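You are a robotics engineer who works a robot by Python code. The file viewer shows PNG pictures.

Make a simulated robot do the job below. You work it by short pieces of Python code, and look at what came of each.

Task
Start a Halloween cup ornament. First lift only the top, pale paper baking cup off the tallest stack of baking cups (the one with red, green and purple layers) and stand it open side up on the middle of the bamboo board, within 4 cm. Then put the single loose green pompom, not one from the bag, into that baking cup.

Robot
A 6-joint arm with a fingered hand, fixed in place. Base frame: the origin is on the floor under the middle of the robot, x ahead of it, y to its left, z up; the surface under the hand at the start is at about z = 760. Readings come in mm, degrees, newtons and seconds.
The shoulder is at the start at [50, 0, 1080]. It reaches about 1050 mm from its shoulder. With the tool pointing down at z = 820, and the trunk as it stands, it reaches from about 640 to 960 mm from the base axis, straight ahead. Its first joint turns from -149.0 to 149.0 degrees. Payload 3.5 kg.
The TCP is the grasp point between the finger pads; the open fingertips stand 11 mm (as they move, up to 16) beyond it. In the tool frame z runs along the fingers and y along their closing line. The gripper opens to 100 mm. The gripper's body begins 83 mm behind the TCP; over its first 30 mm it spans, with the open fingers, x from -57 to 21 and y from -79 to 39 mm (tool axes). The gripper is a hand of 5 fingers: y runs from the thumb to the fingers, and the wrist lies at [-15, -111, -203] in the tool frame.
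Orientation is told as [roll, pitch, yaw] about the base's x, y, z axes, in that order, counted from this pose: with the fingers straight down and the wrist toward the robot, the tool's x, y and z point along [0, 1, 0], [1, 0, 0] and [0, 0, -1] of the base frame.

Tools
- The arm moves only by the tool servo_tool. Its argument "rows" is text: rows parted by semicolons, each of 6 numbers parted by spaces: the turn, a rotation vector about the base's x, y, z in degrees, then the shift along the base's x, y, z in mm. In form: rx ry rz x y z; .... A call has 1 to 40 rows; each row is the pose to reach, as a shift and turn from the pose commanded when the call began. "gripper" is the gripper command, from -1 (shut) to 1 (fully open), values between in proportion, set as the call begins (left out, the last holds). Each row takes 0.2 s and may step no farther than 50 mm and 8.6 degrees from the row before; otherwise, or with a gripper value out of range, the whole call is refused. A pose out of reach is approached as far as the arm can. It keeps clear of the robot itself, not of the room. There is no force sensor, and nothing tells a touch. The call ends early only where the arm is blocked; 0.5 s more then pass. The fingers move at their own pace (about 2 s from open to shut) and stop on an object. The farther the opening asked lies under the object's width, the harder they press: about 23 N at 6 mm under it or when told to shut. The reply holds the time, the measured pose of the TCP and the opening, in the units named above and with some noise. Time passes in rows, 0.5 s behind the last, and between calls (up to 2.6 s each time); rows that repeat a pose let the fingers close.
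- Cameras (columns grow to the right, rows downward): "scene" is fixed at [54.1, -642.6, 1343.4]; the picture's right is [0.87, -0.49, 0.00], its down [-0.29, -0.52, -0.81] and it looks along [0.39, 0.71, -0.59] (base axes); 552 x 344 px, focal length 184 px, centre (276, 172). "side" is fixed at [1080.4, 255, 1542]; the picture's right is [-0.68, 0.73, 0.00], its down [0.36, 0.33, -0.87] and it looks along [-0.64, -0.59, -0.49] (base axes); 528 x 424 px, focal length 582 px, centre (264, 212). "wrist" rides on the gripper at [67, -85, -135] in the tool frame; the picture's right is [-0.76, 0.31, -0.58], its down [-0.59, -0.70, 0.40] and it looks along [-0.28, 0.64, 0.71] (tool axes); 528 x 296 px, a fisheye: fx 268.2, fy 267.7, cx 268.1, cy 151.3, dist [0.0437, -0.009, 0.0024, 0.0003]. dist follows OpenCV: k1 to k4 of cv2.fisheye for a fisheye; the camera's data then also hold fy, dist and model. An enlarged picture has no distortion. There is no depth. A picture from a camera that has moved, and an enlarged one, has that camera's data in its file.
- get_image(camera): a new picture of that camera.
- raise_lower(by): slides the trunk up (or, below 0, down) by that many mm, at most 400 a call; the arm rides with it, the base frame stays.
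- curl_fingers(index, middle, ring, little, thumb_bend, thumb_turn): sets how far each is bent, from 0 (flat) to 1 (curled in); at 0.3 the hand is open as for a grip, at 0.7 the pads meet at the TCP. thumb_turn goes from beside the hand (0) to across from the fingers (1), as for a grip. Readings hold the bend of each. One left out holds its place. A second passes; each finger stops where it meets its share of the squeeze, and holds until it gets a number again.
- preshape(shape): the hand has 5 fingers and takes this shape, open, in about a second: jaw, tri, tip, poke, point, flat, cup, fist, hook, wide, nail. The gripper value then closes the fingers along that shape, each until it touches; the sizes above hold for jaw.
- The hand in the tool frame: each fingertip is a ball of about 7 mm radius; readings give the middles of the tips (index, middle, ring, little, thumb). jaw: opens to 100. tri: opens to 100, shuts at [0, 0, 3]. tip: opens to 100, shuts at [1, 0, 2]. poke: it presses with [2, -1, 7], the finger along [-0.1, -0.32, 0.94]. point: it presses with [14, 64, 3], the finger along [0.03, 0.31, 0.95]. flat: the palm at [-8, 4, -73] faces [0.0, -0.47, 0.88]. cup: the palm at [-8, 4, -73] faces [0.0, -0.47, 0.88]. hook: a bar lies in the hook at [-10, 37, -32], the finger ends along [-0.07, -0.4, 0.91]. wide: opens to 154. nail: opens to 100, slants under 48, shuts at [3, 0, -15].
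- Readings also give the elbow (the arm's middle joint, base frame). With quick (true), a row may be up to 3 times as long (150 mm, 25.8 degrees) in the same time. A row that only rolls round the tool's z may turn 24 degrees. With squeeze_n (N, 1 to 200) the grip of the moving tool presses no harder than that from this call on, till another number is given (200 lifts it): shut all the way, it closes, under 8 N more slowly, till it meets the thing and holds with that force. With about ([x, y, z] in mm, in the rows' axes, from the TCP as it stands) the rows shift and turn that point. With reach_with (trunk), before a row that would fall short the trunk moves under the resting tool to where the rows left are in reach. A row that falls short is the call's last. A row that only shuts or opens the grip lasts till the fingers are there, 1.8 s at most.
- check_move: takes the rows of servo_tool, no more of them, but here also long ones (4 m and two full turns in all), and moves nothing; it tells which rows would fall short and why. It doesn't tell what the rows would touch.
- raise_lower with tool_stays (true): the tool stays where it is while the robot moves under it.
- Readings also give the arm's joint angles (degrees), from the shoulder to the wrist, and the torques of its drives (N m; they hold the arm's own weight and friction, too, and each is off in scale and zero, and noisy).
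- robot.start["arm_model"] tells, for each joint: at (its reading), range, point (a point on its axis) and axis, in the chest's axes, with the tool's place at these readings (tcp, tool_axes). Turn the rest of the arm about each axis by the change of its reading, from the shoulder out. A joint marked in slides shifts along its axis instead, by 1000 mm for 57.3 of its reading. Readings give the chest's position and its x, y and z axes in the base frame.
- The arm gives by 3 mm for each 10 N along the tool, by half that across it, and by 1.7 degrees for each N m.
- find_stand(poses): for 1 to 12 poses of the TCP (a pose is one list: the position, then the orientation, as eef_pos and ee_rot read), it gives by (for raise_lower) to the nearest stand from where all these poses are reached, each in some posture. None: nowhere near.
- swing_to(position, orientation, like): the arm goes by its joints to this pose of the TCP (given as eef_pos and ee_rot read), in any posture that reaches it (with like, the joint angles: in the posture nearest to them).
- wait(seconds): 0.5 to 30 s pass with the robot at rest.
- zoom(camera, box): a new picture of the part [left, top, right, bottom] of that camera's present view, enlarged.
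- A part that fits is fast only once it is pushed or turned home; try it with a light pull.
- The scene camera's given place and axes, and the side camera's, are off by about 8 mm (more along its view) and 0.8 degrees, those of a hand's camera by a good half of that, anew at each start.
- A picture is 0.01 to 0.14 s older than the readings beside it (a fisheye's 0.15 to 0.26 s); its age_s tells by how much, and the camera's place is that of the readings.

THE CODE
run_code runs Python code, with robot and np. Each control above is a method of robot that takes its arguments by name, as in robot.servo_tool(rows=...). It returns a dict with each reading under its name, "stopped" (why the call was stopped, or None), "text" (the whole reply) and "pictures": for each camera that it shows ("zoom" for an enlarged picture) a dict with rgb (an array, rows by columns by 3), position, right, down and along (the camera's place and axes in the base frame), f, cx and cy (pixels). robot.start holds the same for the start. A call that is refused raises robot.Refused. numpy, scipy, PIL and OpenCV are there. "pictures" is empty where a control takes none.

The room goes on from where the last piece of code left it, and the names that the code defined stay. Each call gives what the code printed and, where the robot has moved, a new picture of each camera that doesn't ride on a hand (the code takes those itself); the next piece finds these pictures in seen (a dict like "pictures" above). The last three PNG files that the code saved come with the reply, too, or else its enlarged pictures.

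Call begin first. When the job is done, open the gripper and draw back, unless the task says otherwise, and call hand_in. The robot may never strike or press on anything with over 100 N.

Request:
begin()

```text
The code runs in /workdir/runs/start0.
time_s: 0.0
eef_pos: [383.2, -636.9, 1060.5]
ee_rot: [0.0, -0.1, 0.1]
opening: 99.7
shape: jaw
bend: [0.3, 0.3, 0.3, 0.3, 0.3, 0.98]
fingertips: [[5.4, 54.8, 0.1], [-11.0, 56.7, 4.3], [-27.3, 57.5, -0.5], [-42.5, 52.8, -20.8], [-0.2, -57.9, 3.0]]
joint angles: [71.1, 105.0, 0.0, 13.3, 34.7, -91.0, -66.1]
joint torques: [0.38, 16.07, 1.65, 7.55, 0.85, 0.29, -0.35]
elbow: [243.8, -558.6, 1238.5]
trunk travel left (down, up): [-575.0, 135.0]
chest position: [-1.1, -0.9, 1079.7]
chest axes: [[1.0, 0.0, 0.0013], [0.0, 1.0, 0.0008], [-0.0013, -0.0008, 1.0]]
at 0 s; pictures: scene, side
```

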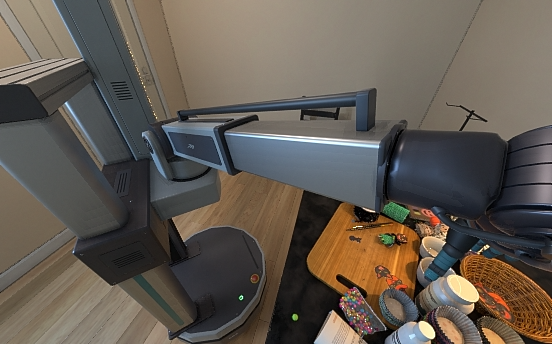

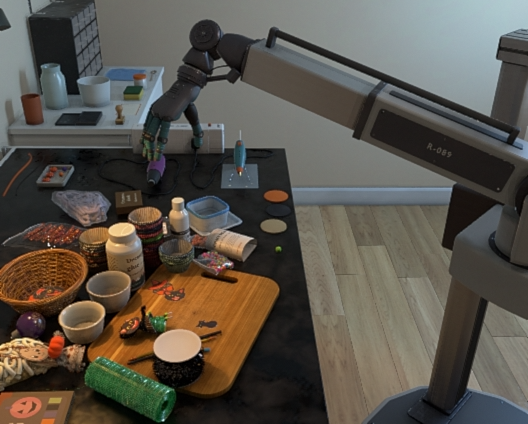

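```python
print(robot.start.keys())
print(robot.start['arm_model'])
from PIL import Image
def save(p,name):
    Image.fromarray(p['rgb']).save(name)
r=robot.zoom(camera='side',box=[60,170,300,363]); save(r['pictures']['zoom'],'a.png'); print({k:v for k,v in r['pictures']['zoom'].items() if k!='rgb'}, r['pictures']['zoom']['rgb'].shape)
r=robot.zoom(camera='scene',box=[280,190,552,344]); save(r['pictures']['zoom'],'b.png')
r=robot.get_image(camera='wrist'); save(r['pictures']['wrist'],'c.png'); print({k:v for k,v in r['pictures']['wrist'].items() if k!='rgb'})
```

```text
dict_keys(['stopped', 'text', 'time_s', 'eef_pos', 'ee_rot', 'opening', 'shape', 'bend', 'fingertips', 'joint angles', 'joint torques', 'elbow', 'trunk travel left (down, up)', 'chest position', 'chest axes', 'pictures', 'arm_model'])
{'at': [71.08, 104.95, 0.0, 13.32, 34.69, -91.01, -66.07], 'range': [[-147.0, 147.0], [38.0, 138.0], [0.0, 0.0], [0.0, 19.0], [-164.0, 164.0], [-115.0, 115.0], [-172.0, 172.0]], 'point': [[51.3, 0.8, -129.8], [51.4, 0.9, 0.2], [164.4, -328.1, 93.2], [243.5, -558.7, 158.4], [243.5, -558.7, 158.4], [274.9, -650.1, 184.2], [313.9, -650.1, 132.3]], 'axis': [[-0.0013, -0.0008, -1.0], [-0.9459, -0.3243, 0.0015], [0.0, 0.0, 0.0], [0.3137, -0.9137, 0.2583], [0.3137, -0.9137, 0.2583], [-0.7309, -0.406, -0.5486], [0.6005, -0.0007, -0.7996]], 'slides': [False, False, False, True, False, False, False], 'tcp': [385.8, -635.3, -18.9], 'tool_axes': [[0.0001, 1.0, -0.0008], [1.0, -0.0001, -0.0016], [-0.0016, -0.0008, -1.0]]}
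{'position': array([1080.4,  255. , 1542. ]), 'right': array([-0.6807,  0.7325,  0.    ]), 'down': array([ 0.3581,  0.3328, -0.8723]), 'along': array([-0.639 , -0.5938, -0.4889]), 'f': 1279.6, 'cx': 448.5, 'cy': 92.3, 'age_s': 0.045} (424, 528, 3)
{'position': array([ 297.1, -569.9, 1194.7]), 'right': array([ 0.3062, -0.7579,  0.5761]), 'down': array([-0.7023, -0.5883, -0.4008]), 'along': array([ 0.6427, -0.2819, -0.7123]), 'f': 268.2, 'cx': 268.1, 'cy': 151.3, 'fy': 267.7, 'dist': array([ 0.0437, -0.009 ,  0.0024,  0.0003]), 'model': 'fisheye', 'age_s': 0.203}
at 0 s; pictures: a.png, b.png, c.png
```

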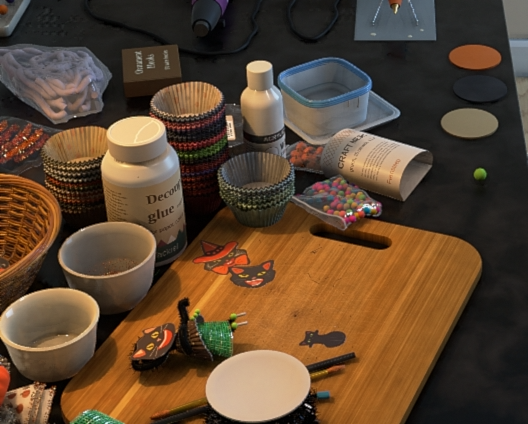

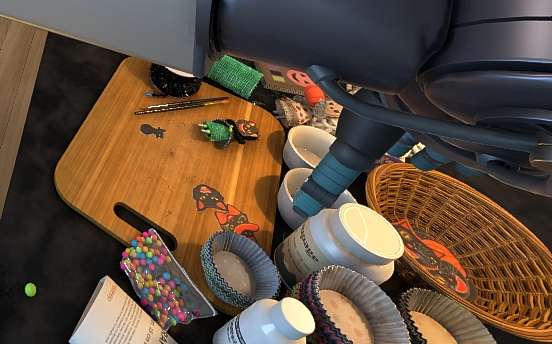

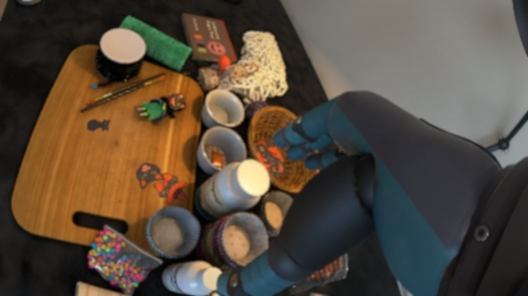

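```python
def show(r,name,cam='zoom'):
    p=r['pictures'][cam]; save(p,name); return p
s1=show(robot.zoom(camera='side',box=[105,195,193,265]),'a.png')
s2=show(robot.zoom(camera='scene',box=[405,285,497,344]),'b.png')
s3=show(robot.zoom(camera='wrist',box=[170,180,310,280]),'c.png')
for p in (s1,s2,s3): print({k:v for k,v in p.items() if k!='rgb'}, p['rgb'].shape)
```

```text
{'position': array([1080.4,  255. , 1542. ]), 'right': array([-0.6807,  0.7325,  0.    ]), 'down': array([ 0.3581,  0.3328, -0.8723]), 'along': array([-0.639 , -0.5938, -0.4889]), 'f': 3494.8, 'cx': 954.0, 'cy': 104.0, 'age_s': 0.045} (424, 528, 3)
{'position': array([  54.1, -642.6, 1343.4]), 'right': array([ 0.8735, -0.4868,  0.    ]), 'down': array([-0.2871, -0.5151, -0.8076]), 'along': array([ 0.3932,  0.7054, -0.5897]), 'f': 1075.4, 'cx': -744.3, 'cy': -658.8, 'age_s': 0.024} (344, 552, 3)
{'position': array([ 297.1, -569.9, 1194.7]), 'right': array([ 0.3062, -0.7579,  0.5761]), 'down': array([-0.7023, -0.5883, -0.4008]), 'along': array([ 0.6427, -0.2819, -0.7123]), 'f': 912.0, 'cx': 373.8, 'cy': -31.1, 'age_s': 0.203} (528, 528, 3)
at 0 s; pictures: a.png, b.png, c.png
```

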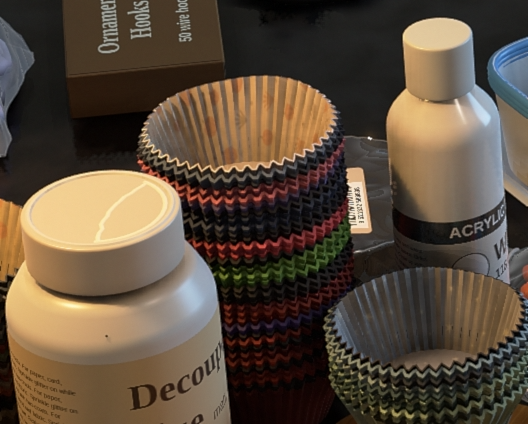

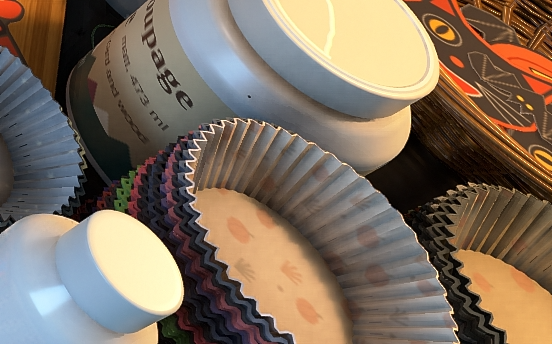

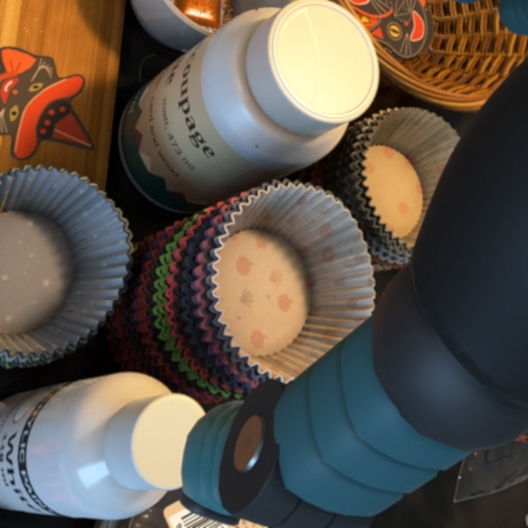

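```python
import cv2
from scipy.spatial.transform import Rotation as Rot
from scipy.optimize import least_squares
def ray(p,u,v):
    if p.get('model')=='fisheye':
        K=np.array([[p['f'],0,p['cx']],[0,p['fy'],p['cy']],[0,0,1]])
        x,y=cv2.fisheye.undistortPoints(np.array([[[u,v]]],float),K,np.array(p['dist']))[0,0]
    else:
        x=(u-p['cx'])/p['f']; y=(v-p['cy'])/p['f']
    d=x*np.array(p['right'])+y*np.array(p['down'])+np.array(p['along'])
    return np.array(p['position'],float),d/np.linalg.norm(d)
def onz(p,u,v,z):
    o,d=ray(p,u,v); return o+d*(z-o[2])/d[2]
def proj(p,X):
    X=np.atleast_2d(np.array(X,float))-p['position']
    c=np.stack([X@p['right'],X@p['down'],X@p['along']],1)
    if p.get('model')=='fisheye':
        r=np.hypot(c[:,0],c[:,1]); th=np.arctan2(r,c[:,2]); k=p['dist']
        td=th*(1+k[0]*th**2+k[1]*th**4+k[2]*th**6+k[3]*th**8)
        return np.stack([p['cx']+p['f']*td*c[:,0]/r,p['cy']+p['fy']*td*c[:,1]/r],1)
    return np.stack([p['cx']+p['f']*c[:,0]/c[:,2],p['cy']+p['f']*c[:,1]/c[:,2]],1)
def tri(*obs):
    A=np.zeros((3,3));b=np.zeros(3);R=[]
    for p,u,v in obs:
        o,d=ray(p,u,v);M=np.eye(3)-np.outer(d,d);A+=M;b+=M@o;R.append((o,M))
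    X=np.linalg.solve(A,b)
    return X.round(1),[round(float(np.linalg.norm(M@(X-o))),1) for o,M in R]
np.set_printoptions(suppress=True,precision=2,linewidth=160)
print('glue cap',tri((s1,101,208),(s3,324,61)))
print('paint cap',tri((s1,438,35),(s2,133,265),(s3,168,441)))
print('rim',tri((s1,240,124),(s3,294,283)))
rim1=[(139,143),(150,115),(180,92),(220,80),(260,76),(300,83),(330,100),(341,120),(325,145),(290,163),(240,171),(190,171),(155,160)]
rim2=[(186,170),(196,133),(235,119),(290,134),(345,165),(400,215),(435,265),(455,320),(210,243),(245,295),(280,335)]
rim3=[(213,280),(222,228),(250,194),(290,181),(330,194),(360,230),(374,280),(222,325),(250,363),(280,380)]
for z in (840,850,860,870,880):
  for p,pts in ((s1,rim1),(s2,rim2),(s3,rim3)):
    P=np.array([onz(p,u,v,z) for u,v in pts])
    f=least_squares(lambda c:np.hypot(P[:,0]-c[0],P[:,1]-c[1])-c[2],[*P[:,:2].mean(0),35])
    print(z,f.x,np.std(f.fun).round(2))
```

```text
glue cap (array([ 507.1, -685.1,  903.1]), [4.1, 4.1])
paint cap (array([ 351.2, -687.5,  908.7]), [5.0, 5.2, 5.3])
rim (array([ 425.7, -714.2,  892.4]), [4.2, 4.2])
840 [ 372.84 -798.86   40.  ] 0.84
840 [ 455.93 -724.89   39.4 ] 0.6
840 [ 447.59 -735.15   41.18] 0.44
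850 [ 382.92 -783.85   39.43] 0.83
850 [ 447.95 -723.26   38.62] 0.59
850 [ 443.35 -730.49   40.02] 0.43
860 [ 393.   -768.84   38.86] 0.81
860 [ 439.97 -721.62   37.84] 0.57
860 [ 439.11 -725.83   38.86] 0.42
870 [ 403.08 -753.82   38.29] 0.8
870 [ 431.99 -719.99   37.06] 0.56
870 [ 434.86 -721.17   37.7 ] 0.41
880 [ 413.16 -738.81   37.72] 0.79
880 [ 424.   -718.35   36.27] 0.55
880 [ 430.62 -716.52   36.54] 0.39
at 0 s; pictures: none, as the robot has not moved
```

```python
S=robot.start['pictures']['side']; C=robot.start['pictures']['scene']
print('pompom',tri((S,278.5,249),(C,295,317)))
for uv in [(280,283),(222,400),(86,357),(160,262)]: print(uv,onz(S,*uv,775))
for uv in [(305,265),(343,202),(420,232),(413,320)]: print(uv,onz(C,*uv,775))
views=[]
def wv(name=None):
    r=robot.get_image(camera='wrist'); p=r['pictures']['wrist']; p['eef']=np.array(r['eef_pos']); p['rot']=np.array(r['ee_rot']); views.append(p)
    if name: Image.fromarray(p['rgb']).resize((1056,592),Image.LANCZOS).save(name)
    return p
p=wv('c.png')
r=robot.check_move(rows='0 0 0 -50 0 0; 0 0 0 -50 -100 0; 0 0 0 50 -100 0; 0 0 -45 0 -50 0; 0 0 -90 0 -50 0')
print(r['text'])
```

```text
pompom (array([ 178. , -528.8,  769. ]), [4.8, 4.8])
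(280, 283) [ 289.14 -431.97  775.  ]
(222, 400) [ 608.17 -281.8   775.  ]
(86, 357) [ 709.03 -543.24  775.  ]
(160, 262) [ 418.22 -691.91  775.  ]
(305, 265) [ 274.03 -432.2   775.  ]
(343, 202) [ 577.4  -292.04  775.  ]
(420, 232) [ 708.8  -537.49  775.  ]
(413, 320) [ 426.83 -674.6   775.  ]
Traceback (most recent call last):
  File "code4", line 11, in <module>
    p=wv('c.png')
  File "code4", line 8, in wv
    r=robot.get_image(camera='wrist'); p=r['pictures']['wrist']; p['eef']=np.array(r['eef_pos']); p['rot']=np.array(r['ee_rot']); views.append(p)
                                                                                   ~^^^^^^^^^^^
KeyError: 'eef_pos'
at 0 s; pictures: none, as the robot has not moved
```

```python
last=robot.start
def wv(name=None):
    r=robot.get_image(camera='wrist'); p=r['pictures']['wrist']; p['eef']=np.array(last['eef_pos']); p['rot']=np.array(last['ee_rot']); views.append(p)
    if name: Image.fromarray(p['rgb']).resize((1056,592),Image.LANCZOS).save(name)
    return p
p=wv('c.png')
r=robot.check_move(rows='0 0 0 -50 0 0; 0 0 0 -50 -100 0; 0 0 0 50 -100 0; 0 0 -45 0 -50 0; 0 0 -90 0 -50 0')
print(r['text'])
```

```text
would fall short: row 1, 2, 3 (row 1: the arm would meet the robot's body; short by 50.0 mm and 0.0 degrees; another posture of the arm reaches the last pose; with reach_with the robot looks for a place from which the rows are in reach)
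fingertips at the last pose, as now bent (base frame): [[390.0, -741.0, 1061.0], [373.0, -743.0, 1057.0], [356.0, -743.0, 1061.0], [341.0, -739.0, 1082.0], [384.0, -628.0, 1058.0]]
at 0 s; pictures: scene, side, c.png
```

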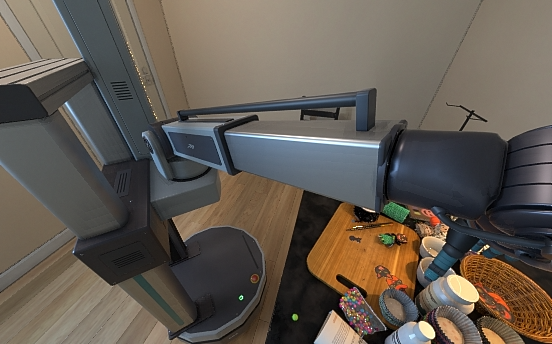

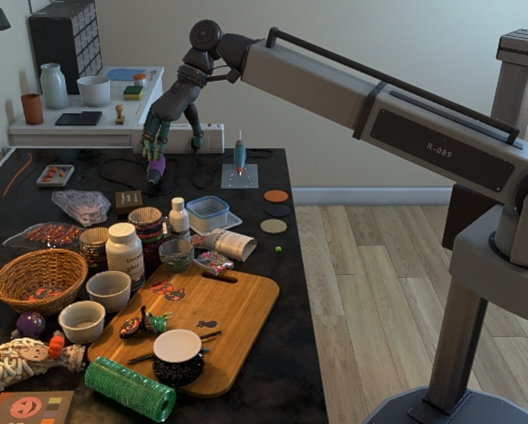

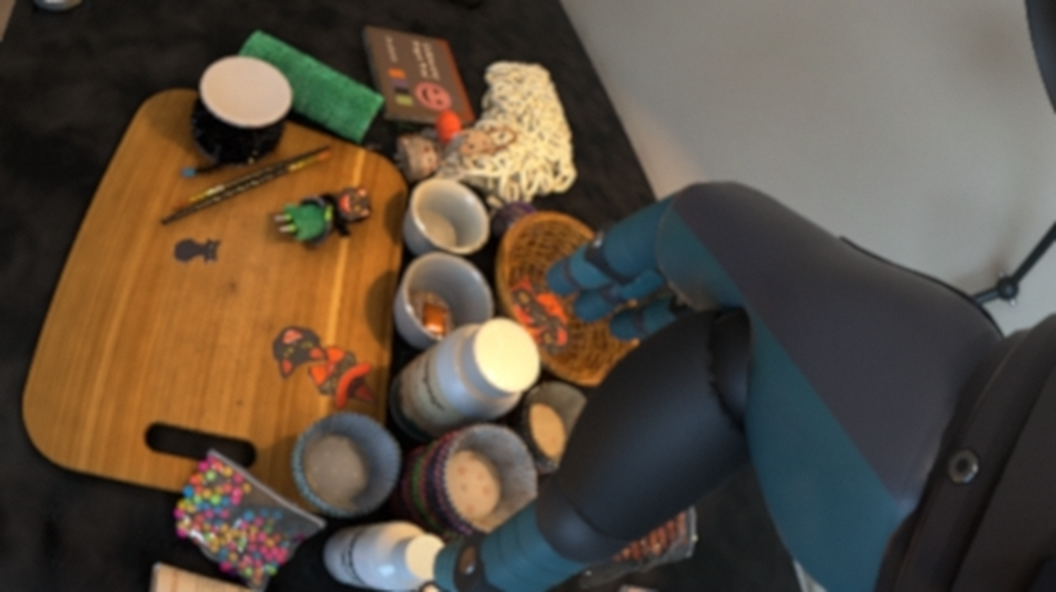

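```python
R0=np.array([[0,1,0],[1,0,0],[0,0,-1]],float).T
def Rm(rpy): return Rot.from_euler('xyz',rpy,degrees=True).as_matrix()@R0
def rpy_of(R): return Rot.from_matrix(R@R0.T).as_euler('xyz',degrees=True)
cmdP=np.array([383.2,-636.9,1060.5]); cmdR=Rm([0,0,0])
def mkrows(P,R,step=25,astep=6,hold=0):
    dP=np.array(P,float)-cmdP; rv=Rot.from_matrix(R@cmdR.T).as_rotvec(degrees=True)
    n=max(1,int(np.ceil(max(np.linalg.norm(dP)/step,np.linalg.norm(rv)/astep))))
    rows=[np.r_[rv*i/n,dP*i/n] for i in range(1,n+1)]+[np.r_[rv,dP]]*hold
    return '; '.join(' '.join('%.3f'%x for x in r) for r in rows)
def brief(r):
    print('t',r['time_s'],'pos',r['eef_pos'],'rot',r['ee_rot'],'open',r['opening'],'stopped',r['stopped'],'J',r['joint angles'])
def go(P,rpy=None,step=25,astep=6,hold=0,check=True,quiet=False,**kw):
    global cmdP,cmdR,last
    R=cmdR if rpy is None else (Rm(rpy) if np.ndim(rpy)==1 else rpy)
    rows=mkrows(P,R,step,astep,hold)
    if check:
        t=robot.check_move(rows=rows)['text']
        if 'fall short' in t.split('\n')[0] and 'no row' not in t.lower() and 'none' not in t.split('\n')[0].lower():
            print('NOT MOVED:',t); raise RuntimeError('short')
    r=robot.servo_tool(rows=rows,**kw); last=r
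    cmdP=np.array(P,float); cmdR=R
    if not quiet: brief(r)
    if r['stopped']:
        print(r['text']); cmdP=np.array(r['eef_pos']); cmdR=Rm(r['ee_rot']); raise RuntimeError('stopped')
    return r
print(robot.check_move(rows=mkrows([400,-690,1060],Rm([0,0,-90])))['text'])
print(robot.find_stand(poses=[[425,-715,890,0,0,-90],[425,-715,1000,0,0,-90],[500,-490,810,0,0,-60],[178,-529,770,0,0,-70]])['text'])
```

```text
every row is in reach
fingertips at the last pose, as now bent (base frame): [[407.0, -744.0, 1060.0], [390.0, -746.0, 1056.0], [373.0, -746.0, 1060.0], [358.0, -742.0, 1081.0], [401.0, -631.0, 1057.0]]
by: 100.0
at 0 s; pictures: scene, side
```

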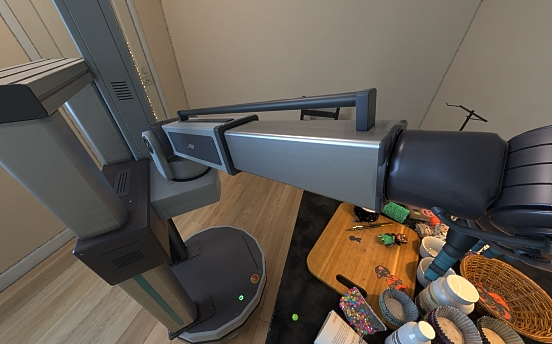

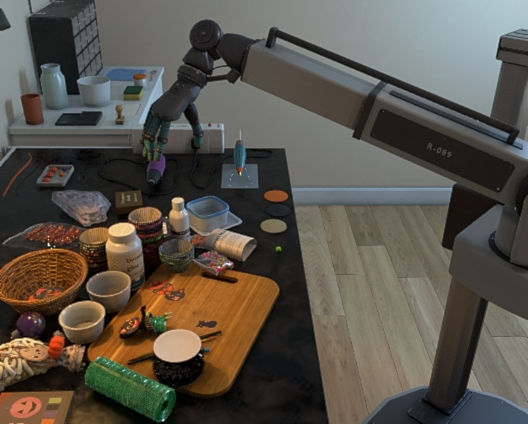

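```python
go([400,-690,1060],[0,0,-90],hold=2)
p=wv('c.png')
print(last['text'])
```

```text
t 4.1 pos [399.9, -689.1, 1060.2] rot [-0.1, -0.2, -90.0] open 99.7 stopped None J [59.7, 105.3, 0.0, 12.2, -18.7, -73.0, 30.5]
time_s: 4.1
eef_pos: [399.9, -689.1, 1060.2]
ee_rot: [-0.1, -0.2, -90.0]
opening: 99.7
shape: jaw
bend: [0.3, 0.3, 0.3, 0.3, 0.3, 0.98]
fingertips: [[5.4, 54.8, 0.1], [-11.0, 56.7, 4.3], [-27.3, 57.5, -0.5], [-42.5, 52.8, -20.8], [-0.2, -57.9, 3.0]]
joint angles: [59.7, 105.3, 0.0, 12.2, -18.7, -73.0, 30.5]
joint torques: [-0.56, 16.86, 1.89, 8.14, -0.66, 0.76, -0.22]
elbow: [336.0, -495.4, 1236.3]
joints allow a turn about the tool's z of: [70.0, -90.0]
trunk travel left (down, up): [-575.0, 135.0]
chest position: [-0.9, -0.9, 1079.7]
chest axes: [[1.0, 0.0, 0.0011], [0.0, 1.0, 0.0007], [-0.0011, -0.0007, 1.0]]
at 4 s; pictures: scene, side, c.png
```

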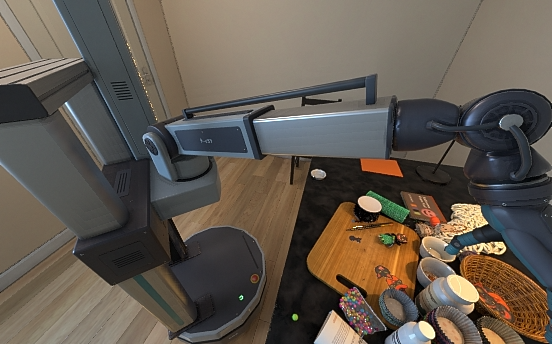

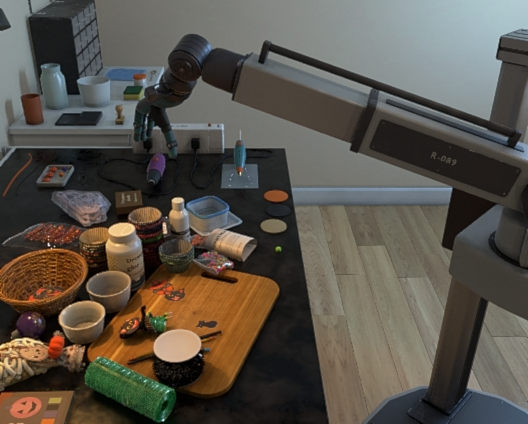

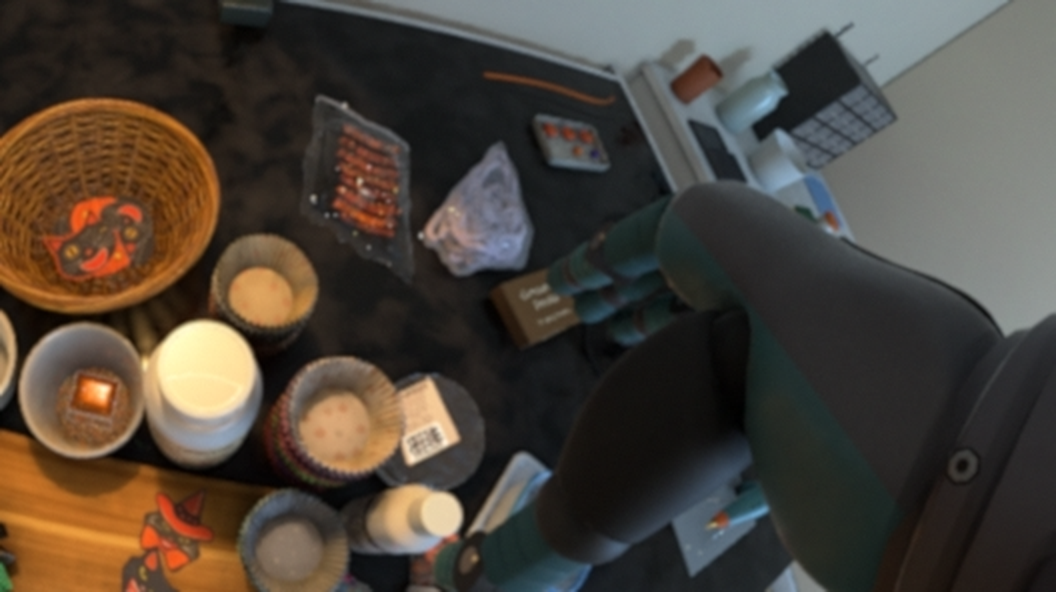

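```python
Z={}
def wz(X,half=50,name=None,key=None):
    p=robot.get_image(camera='wrist')['pictures']['wrist']
    u,v=proj(p,X)[0]
    u=np.clip(u,half,528-half); v=np.clip(v,half,296-half)
    q=robot.zoom(camera='wrist',box=[int(u-half),int(v-half),int(u+half),int(v+half)])['pictures']['zoom']
    q['eef']=np.array(last['eef_pos']); q['rot']=np.array(last['ee_rot']); q['full']=p
    if name: save(q,name)
    if key: Z[key]=q
    return q
s3['eef']=np.array(robot.start['eef_pos']); s3['rot']=np.array(robot.start['ee_rot']); Z['w0']=s3
cup=np.array([425,-715,890.])
wz(cup,45,'a.png','w1')
go([410,-710,1000],hold=2); wz(cup,55,'b.png','w2')
go([420,-715,950],hold=2); wz(cup,65,'c.png','w3')
```

```text
t 5.4 pos [412.0, -708.1, 1001.0] rot [-0.1, -0.2, -89.9] open 99.7 stopped None J [59.7, 100.1, 0.0, 12.6, -19.3, -68.1, 32.2]
t 6.9 pos [421.7, -714.5, 950.7] rot [-0.1, -0.2, -89.9] open 99.7 stopped None J [59.2, 96.0, 0.0, 12.8, -20.2, -64.3, 34.3]
at 7 s; pictures: scene, side, a.png, b.png, c.png
```

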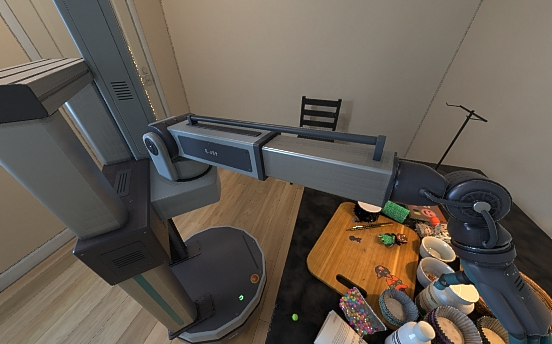

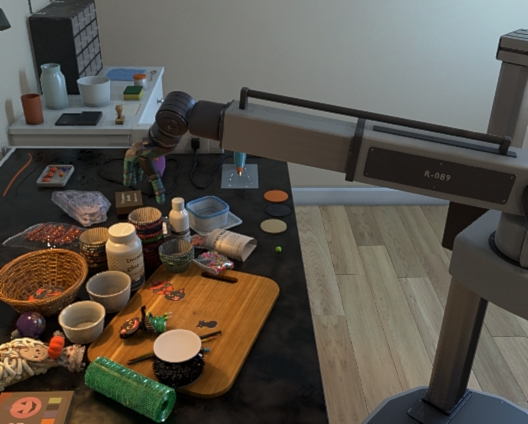

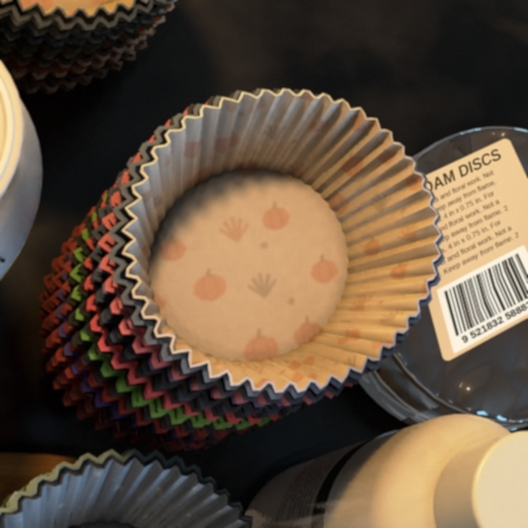

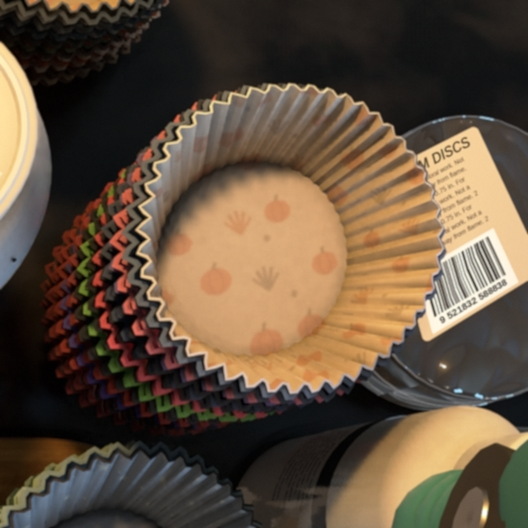

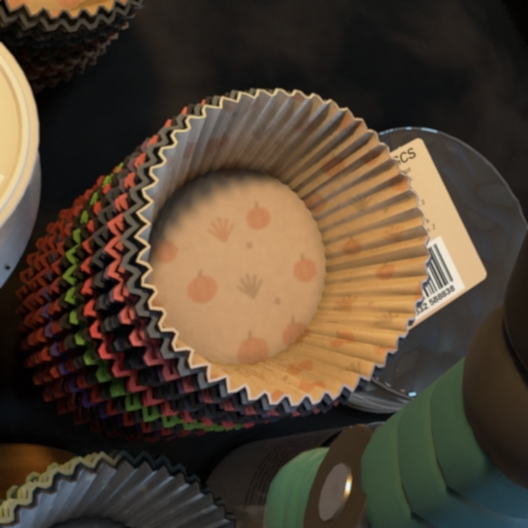

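```python
go([425,-715,970],[0,0,-135],hold=3); wz(cup,62,'a.png','w4')
go([425,-715,970],[0,0,-40],hold=3); wz(cup,62,'b.png','w5')
go([425,-715,970],[0,0,0],hold=3); wz(cup,62,'c.png','w6')
```

```text
t 9.1 pos [426.3, -713.2, 971.1] rot [-0.1, -0.1, -135.2] open 99.7 stopped None J [54.4, 96.9, 0.0, 16.8, -36.6, -90.1, 78.4]
t 13.0 pos [424.8, -714.3, 970.1] rot [-0.1, 0.2, -40.2] open 99.7 stopped None J [66.6, 97.5, 0.0, 13.6, 17.1, -64.6, -29.3]
t 15.1 pos [426.3, -715.2, 970.2] rot [0.0, -0.3, 0.0] open 99.7 stopped None J [69.9, 96.8, 0.0, 17.2, 34.8, -83.6, -69.9]
at 15 s; pictures: scene, side, a.png, b.png, c.png
```

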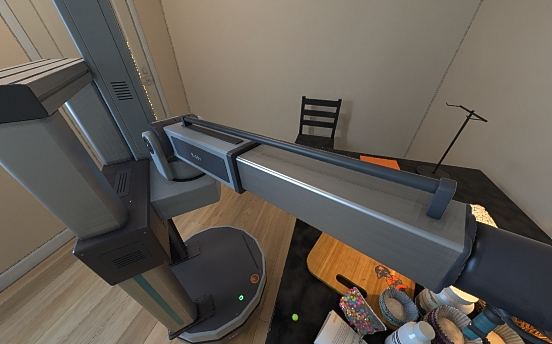

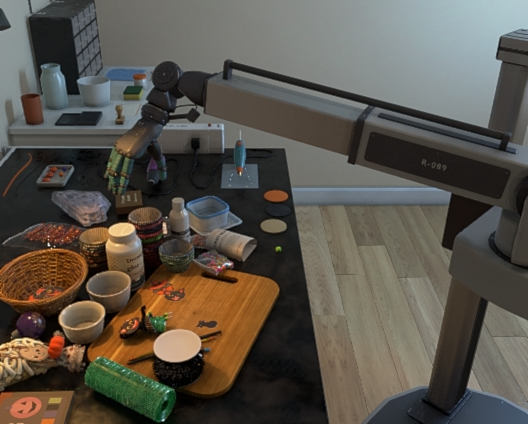

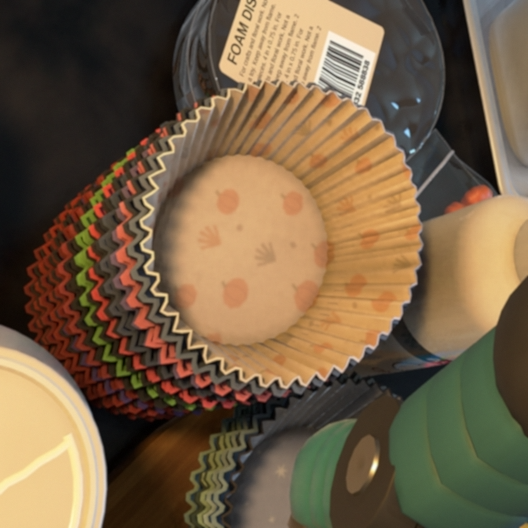

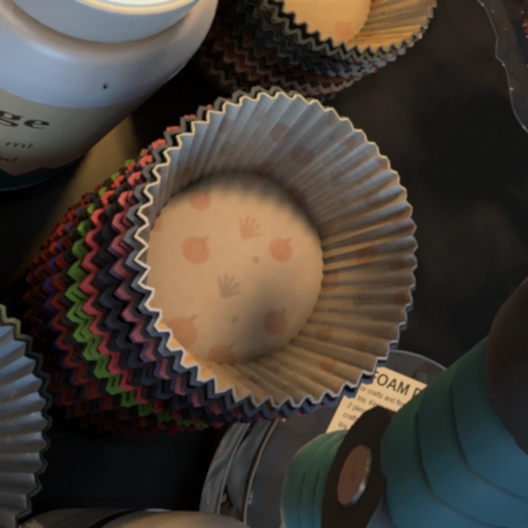

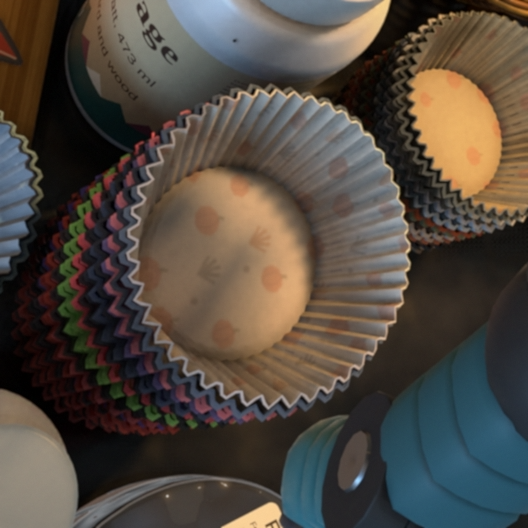

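```python
obs={'d1':dict(w1=(264,245),w2=(267,238),w3=(249,245),w4=(239,228),w5=(256,260),w6=(246,269)),
'd2':dict(w1=(290,301),w2=(293,293),w3=(278,300),w4=(293,245),w5=(235,319),w6=(194,301)),
'A':dict(w0=(286,303),w1=(275,217),w2=(277,210),w3=(258,217),w4=(228,202),w5=(281,250),w6=(272,279)),
'B':dict(w0=(258,340),w1=(324,270),w2=(325,261),w3=(305,269),w4=(292,204),w5=(275,322),w6=(224,334)),
'C':dict(w0=(243,266),w1=(209,286),w2=(215,281),w3=(202,289),w4=(234,294),w5=(196,251),w6=(207,221))}
for k,o in obs.items(): print(k,tri(*[(Z[w],*uv) for w,uv in o.items()]))
for k,q in Z.items():
    R=Rm(q['rot']); print(k,R.T@(q['position']-q['eef']),R.T@q['along'],q['f'],q['cx'],q['cy'])
```

```text
d1 (array([ 424.6, -721.2,  860.6]), [1.8, 1.7, 0.6, 2.3, 1.2, 3.0])
d2 (array([ 411.6, -713. ,  860.8]), [1.8, 1.6, 0.6, 2.4, 1.2, 2.9])
A (array([ 426.1, -727.9,  861.1]), [3.1, 2.2, 2.2, 0.7, 2.7, 0.9, 2.5])
B (array([ 408.7, -723.1,  860.6]), [3.2, 2.0, 2.5, 0.7, 2.7, 1.0, 2.4])
C (array([ 430.1, -705.5,  860.3]), [3.7, 2.2, 2.2, 0.9, 2.7, 0.7, 2.2])
w0 [  67.15  -85.75 -134.35] [-0.28  0.64  0.71] 912.0 373.8 -31.1
w1 [  66.77  -84.83 -134.41] [-0.28  0.64  0.71] 1296.4 767.4 -51.1
w2 [  65.01  -84.02 -133.91] [-0.28  0.64  0.71] 1086.9 617.8 -45.2
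w3 [  65.02  -85.92 -134.21] [-0.28  0.64  0.71] 951.4 464.7 -2.9
w4 [  66.79  -83.16 -134.86] [-0.28  0.64  0.71] 975.4 495.9 -42.9
w5 [  66.39  -86.62 -134.21] [-0.28  0.64  0.71] 982.2 488.3 -35.8
w6 [  68.1   -86.2  -133.85] [-0.28  0.64  0.71] 975.4 487.7 -46.5
at 15 s; pictures: none, as the robot has not moved
```

```python
from scipy import ndimage as ndi
from scipy.optimize import minimize
def adj(q,x,y=None):
    # x: mount error (rotvec deg in cam axes, shift mm in cam axes)
    M=np.stack([q['right'],q['down'],q['along']],1)
    M2=M@Rot.from_rotvec(x[:3],degrees=True).as_matrix(); pos=q['position']+M@x[3:6]
    if y is not None:
        M2=Rot.from_rotvec(y[:3],degrees=True).as_matrix()@M2; pos=pos+y[3:6]
    r=dict(q); r.update(position=pos,right=M2[:,0],down=M2[:,1],along=M2[:,2]); return r
def bundle(obs,Z,X0=None):
    ks=list(obs); ws=sorted({w for o in obs.values() for w in o})
    X0=[tri(*[(Z[w],*uv) for w,uv in obs[k].items()])[0] for k in ks]
    def un(x): return x[:6],x[6:6+6*len(ws)].reshape(-1,6),x[6+6*len(ws):].reshape(-1,3)
    def res(x):
        m,Y,X=un(x); out=[m[:3]/0.4,m[3:]/3.5,(Y[:,:3]/0.08).ravel(),(Y[:,3:]/0.6).ravel()]
        cams={w:adj(Z[w],m,Y[i]) for i,w in enumerate(ws)}
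        for k,P in zip(ks,X):
            for w,uv in obs[k].items(): out.append((proj(cams[w],P)[0]-uv)/1.0)
        return np.concatenate(out)
    f=least_squares(res,np.r_[np.zeros(6+6*len(ws)),np.ravel(X0)],loss='soft_l1',f_scale=2)
    m,Y,X=un(f.x); cov=np.linalg.inv(f.jac.T@f.jac); sd=np.sqrt(np.diag(cov))
    print('mount',m,'sd',sd[:6]); print(Y); print('rms',np.sqrt(np.mean(f.fun**2)))
    for i,k in enumerate(ks): print(k,X[i],un(sd)[2][i])
    return m,{w:adj(Z[w],m,Y[i]) for i,w in enumerate(ws)}
mount,ZC=bundle(obs,Z)
def ridge(q):
    g=q['rgb'].astype(float).mean(2); return ndi.gaussian_filter(g,1.0)-ndi.gaussian_filter(g,3.5)
RG={w:ridge(Z[w]) for w in Z}
def rimpts(x,N,n=8):
    cx,cy,cz,r,a,ph,tx,ty=x
    s=np.arange(N*n)/n; th=s/N*2*np.pi+ph
    rr=r+a*(np.abs((s%1)-0.5)*4-1)
    dx,dy=rr*np.cos(th),rr*np.sin(th)
    return np.stack([cx+dx,cy+dy,cz+tx*dx+ty*dy],1)
# rough rim points by eye (middle of the zigzag)
rr={'w1':[(290,93),(200,110),(133,205),(145,310),(210,378),(300,388),(400,332),(440,250),(420,170),(360,112)],
'w3':[(280,93),(190,120),(146,200),(150,300),(210,378),(290,402),(390,358),(428,260),(400,170),(340,110)],
'w4':[(290,86),(195,115),(150,205),(160,305),(215,368),(290,386),(385,335),(420,250),(400,155),(350,102)],
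'w5':[(280,94),(190,130),(145,215),(150,310),(205,380),(290,405),(385,355),(415,260),(395,175),(340,118)],
'w6':[(270,90),(180,122),(135,210),(142,310),(200,382),(280,403),(370,358),(408,265),(385,165),(335,108)]}
def res(x):
    o=[]
    for w,pts in rr.items():
        P=np.array([onz(ZC[w],u,v,x[2]) for u,v in pts]); o+=list(np.hypot(P[:,0]-x[0],P[:,1]-x[1])-x[3])
    return o
f=least_squares(res,[425,-715,890,36]); print(f.x,np.std(f.fun)); rim0=f.x
```

```text
mount [-0.56  0.2  -0.17 -0.3  -0.31 -0.11] sd [0.29 0.27 0.34 2.47 1.95 2.8 ]
[[ 0.    0.03 -0.01 -0.2  -0.06 -0.13]
 [-0.02  0.06 -0.01 -0.59 -0.21  0.06]
 [ 0.06 -0.   -0.01 -0.02  0.59 -0.2 ]
 [-0.04 -0.03  0.01  0.45 -0.45  0.09]
 [ 0.01 -0.   -0.01 -0.01  0.09 -0.04]
 [ 0.   -0.03  0.02  0.38  0.14  0.13]
 [-0.01 -0.   -0.   -0.02 -0.07  0.09]]
rms 0.43444378522908994
d1 [ 422.61 -720.35  859.72] [0.48 0.49 5.14]
d2 [ 409.69 -712.06  860.03] [0.45 0.44 5.14]
A [ 423.94 -727.67  859.88] [0.49 0.55 5.14]
B [ 406.52 -722.72  859.79] [0.47 0.5  5.14]
C [ 428.04 -705.27  859.36] [0.48 0.44 5.14]
[ 422.63 -715.22  889.84   34.73] 0.5731004003593965
at 15 s; pictures: none, as the robot has not moved
```

```python
go([425,-715,1000],[0,0,-90],hold=1)
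HOLD='0 0 0 0 0 0'
def grip(g,n=1,**kw):
    global last
    r=robot.servo_tool(rows='; '.join([HOLD]*n),gripper=g,**kw); last=r
    print('g',g,'open',r['opening'],'bend',r['bend'],'tips',r['fingertips'],'pos',r['eef_pos'],r['stopped']); return r
def szoom(X,half=44,name=None,cam='side'):
    p=robot.start['pictures'][cam]; u,v=proj(p,X)[0]; H,W=p['rgb'].shape[:2]; hv=half*H/W
    u=np.clip(u,half,W-half); v=np.clip(v,hv,H-hv)
    q=robot.zoom(camera=cam,box=[int(u-half),int(v-hv),int(u+half),int(v+hv)])['pictures']['zoom']
    if name: save(q,name)
    return q
for sh,nm in (('tri','a.png'),('tip','b.png')):
    r=robot.preshape(shape=sh); print(sh,r['opening'],r['bend'],r['fingertips'])
    for g in (0.7,0.55,0.4,0.3):
        grip(g,2)
    szoom([425,-715,1030],60,nm)
wv('c.png')
```

```text
t 18.7 pos [426.4, -713.9, 1000.6] rot [0.0, 0.1, -90.2] open 99.7 stopped None J [58.9, 100.0, 0.0, 13.4, -19.6, -68.5, 33.2]
tri 99.7 [0.31, 0.3, 0.92, 0.9, 0.29, 0.98] [[8.6, 55.7, 0.5], [-9.1, 56.4, 3.3], [-25.3, -15.4, -37.9], [-36.5, -11.8, -40.1], [-0.2, -57.9, 3.0]]
g 0.7 open 85.7 bend [0.36, 0.36, 0.94, 0.95, 0.36, 0.98] tips [[8.5, 48.7, 1.9], [-8.5, 50.4, 3.8], [-24.3, -16.6, -41.5], [-34.3, -16.3, -47.8], [0.1, -50.8, 2.5]] pos [426.2, -714.0, 1000.6] None
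g 0.55 open 76.7 bend [0.39, 0.4, 0.94, 0.96, 0.39, 0.99] tips [[9.1, 44.9, 3.0], [-9.8, 45.8, 3.5], [-24.1, -17.2, -41.9], [-32.8, -16.0, -49.5], [0.3, -43.8, 3.0]] pos [426.3, -714.0, 1000.6] None
g 0.4 open 70.0 bend [0.42, 0.42, 0.94, 0.96, 0.42, 0.99] tips [[8.9, 41.8, 3.7], [-8.6, 41.6, 4.4], [-23.9, -17.4, -40.6], [-34.5, -15.9, -48.6], [-0.4, -43.2, 2.6]] pos [426.2, -714.0, 1000.6] None
g 0.3 open 66.2 bend [0.44, 0.44, 0.94, 0.96, 0.44, 0.99] tips [[8.5, 38.9, 3.3], [-9.6, 38.5, 4.1], [-23.9, -17.4, -40.6], [-33.0, -15.4, -48.8], [0.5, -39.7, 3.2]] pos [426.3, -714.0, 1000.6] None
tip 97.5 [0.3, 0.89, 0.94, 0.96, 0.32, 0.98] [[1.7, 54.6, -0.2], [-8.8, -11.1, -28.9], [-23.9, -17.4, -40.6], [-33.0, -15.4, -48.8], [0.0, -57.1, 2.9]]
g 0.7 open 86.6 bend [0.36, 0.91, 0.94, 0.96, 0.34, 0.98] tips [[-0.2, 48.5, 1.8], [-8.6, -11.4, -32.4], [-23.9, -17.4, -40.6], [-33.0, -15.4, -48.8], [0.2, -50.1, 2.9]] pos [426.2, -714.0, 1000.6] None
g 0.55 open 84.2 bend [0.4, 0.91, 0.93, 0.95, 0.38, 1.0] tips [[0.5, 45.9, 1.9], [-9.3, -12.3, -31.7], [-22.9, -16.6, -39.4], [-34.6, -15.6, -47.3], [-0.2, -47.2, 2.4]] pos [426.3, -714.0, 1000.6] None
g 0.4 open 60.3 bend [0.43, 0.91, 0.94, 0.96, 0.43, 1.0] tips [[0.3, 41.6, 3.1], [-9.8, -11.2, -33.3], [-24.3, -16.9, -41.2], [-32.5, -15.7, -48.9], [-0.5, -41.5, 2.3]] pos [426.3, -714.0, 1000.6] None
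g 0.3 open 67.6 bend [0.44, 0.91, 0.94, 0.96, 0.42, 1.0] tips [[0.1, 38.9, 4.0], [-9.8, -11.2, -33.3], [-24.3, -16.9, -41.2], [-32.5, -15.7, -48.9], [0.5, -41.6, 3.4]] pos [426.3, -714.0, 1000.6] None
at 29 s; pictures: scene, side, a.png, b.png, c.png
```

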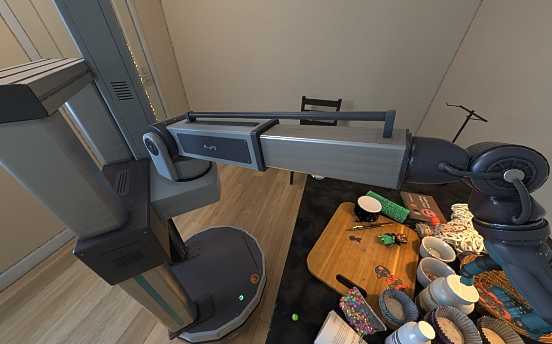

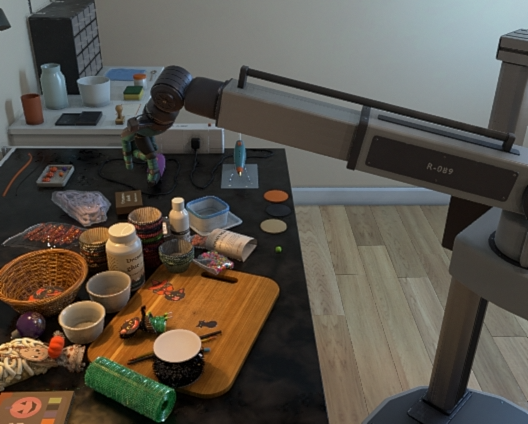

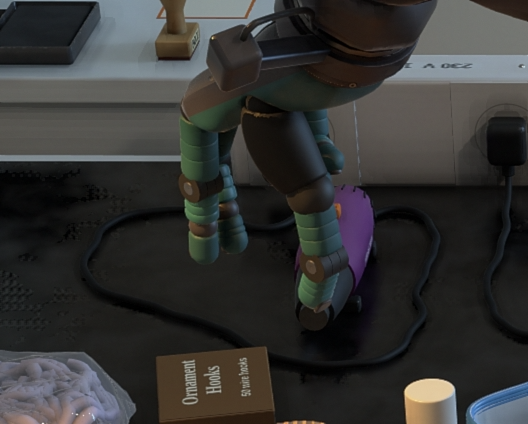

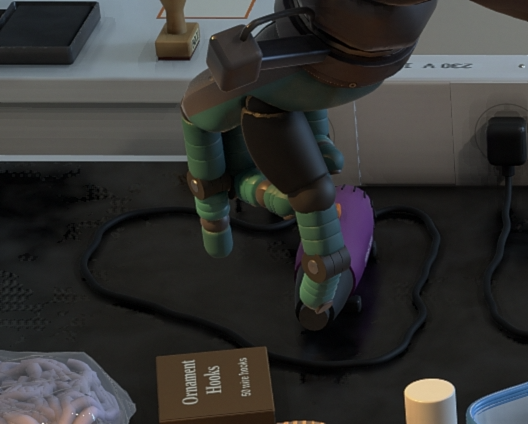

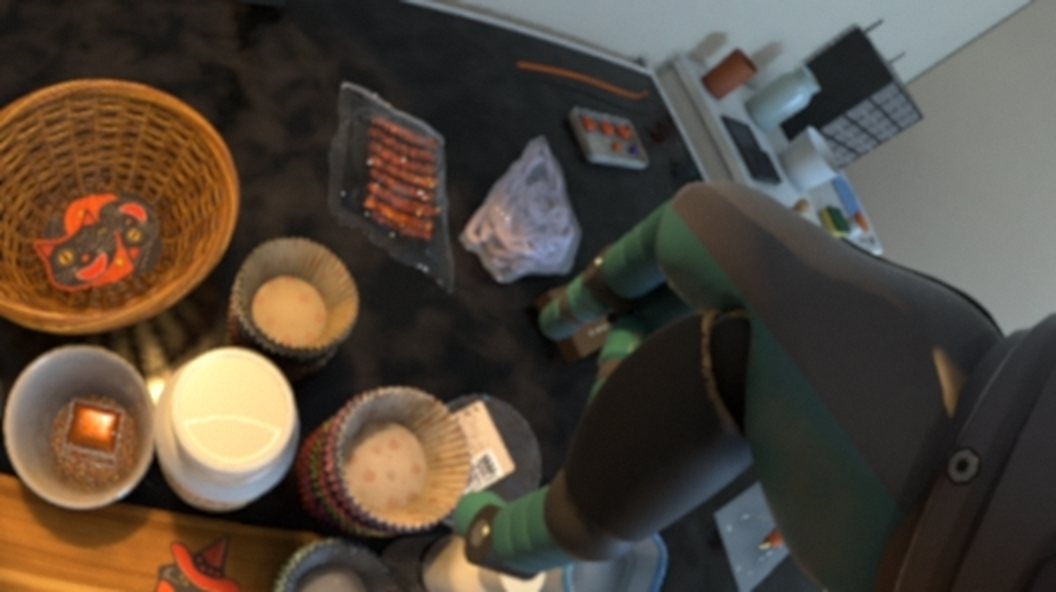

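```python
r=robot.preshape(shape='tri'); last=r
def tilt(yaw,ax,deg):
    R=Rm([0,0,yaw]); return R@Rot.from_rotvec(np.array(ax,float)/np.linalg.norm(ax)*deg,degrees=True).as_matrix()
cup=np.array([422.6,-715.2,890])
cands=[([430,-690,975],tilt(-90,[1,0,0],-30)),([420,-760,985],tilt(-90,[1,0,0],25)),([410,-715,985],tilt(-70,[0,1,0],-30))]
for P,R in cands:
    print(rpy_of(R),'cam',np.array(P)+R@[67,-85,-135],'wrist',np.array(P)+R@[-15,-111,-203],'tips',[(np.array(P)+R@t).round(0) for t in ([0,-58,3],[9,56,3])], robot.check_move(rows=mkrows(P,R))['text'].split('\n')[0])
```

```text
[ -0. -30. -90.] cam [ 497.   -548.89 1049.41] wrist [ 415.   -492.37 1095.3 ] tips [array([ 430., -641.,  943.]), array([ 439., -740., 1000.])] every row is in reach
[  0.  25. -90.] cam [ 487.   -740.02 1143.27] wrist [ 405.   -745.19 1215.89] tips [array([ 420., -706., 1007.]), array([ 429., -809.,  959.])] would fall short: row 5 (row 5: joint 3 at its end (1 is at the shoulder); short by 7.0 mm and 4.0 degrees; no clear posture reaches the last pose from here; it does with the tool turned by [-21.0, -19.0, -9.0] degrees about the base axes; with reach_with the robot looks for a place from which the rows are in reach)
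[-30.   0. -70.] cam [ 498.88 -592.19 1068.41] wrist [ 455.21 -580.42 1168.3 ] tips [array([ 389., -661.,  982.]), array([ 435., -765.,  978.])] every row is in reach
at 30 s; pictures: scene, side
```

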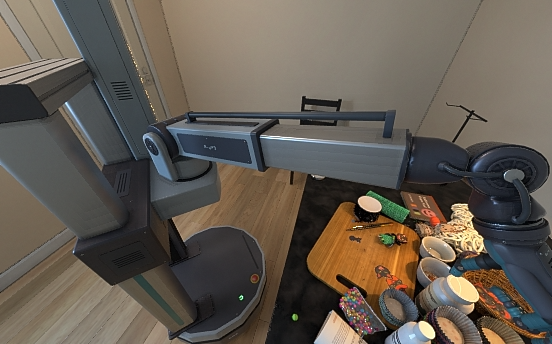

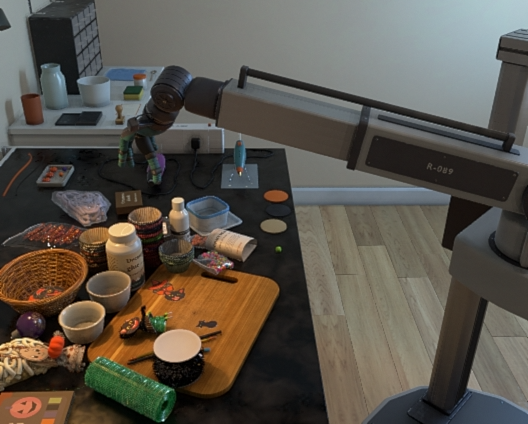

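```python
go([430,-710,990],tilt(-90,[1,0,0],-30),hold=3); wz(cup,55,'a.png','w7')
go([415,-715,990],tilt(-70,[0,1,0],-30),hold=3); wz(cup,55,'b.png','w8')
go([425,-715,990],tilt(-70,[0,1,0],25),hold=3); wz(cup,55,'c.png','w9')
```

```text
t 32.0 pos [431.8, -709.6, 989.6] rot [0.4, -29.8, -90.1] open 98.1 stopped None J [54.4, 92.8, 0.0, 8.6, -51.2, -43.3, 58.1]
t 34.3 pos [417.1, -714.6, 990.1] rot [-29.7, 0.1, -70.0] open 98.1 stopped None J [54.5, 97.6, 0.0, 13.6, -35.9, -67.9, 10.2]
t 37.0 pos [427.1, -714.2, 989.9] rot [25.2, 0.0, -70.0] open 98.1 stopped None J [69.1, 97.3, 0.0, 12.3, 22.6, -59.3, 4.5]
at 37 s; pictures: scene, side, a.png, b.png, c.png
```

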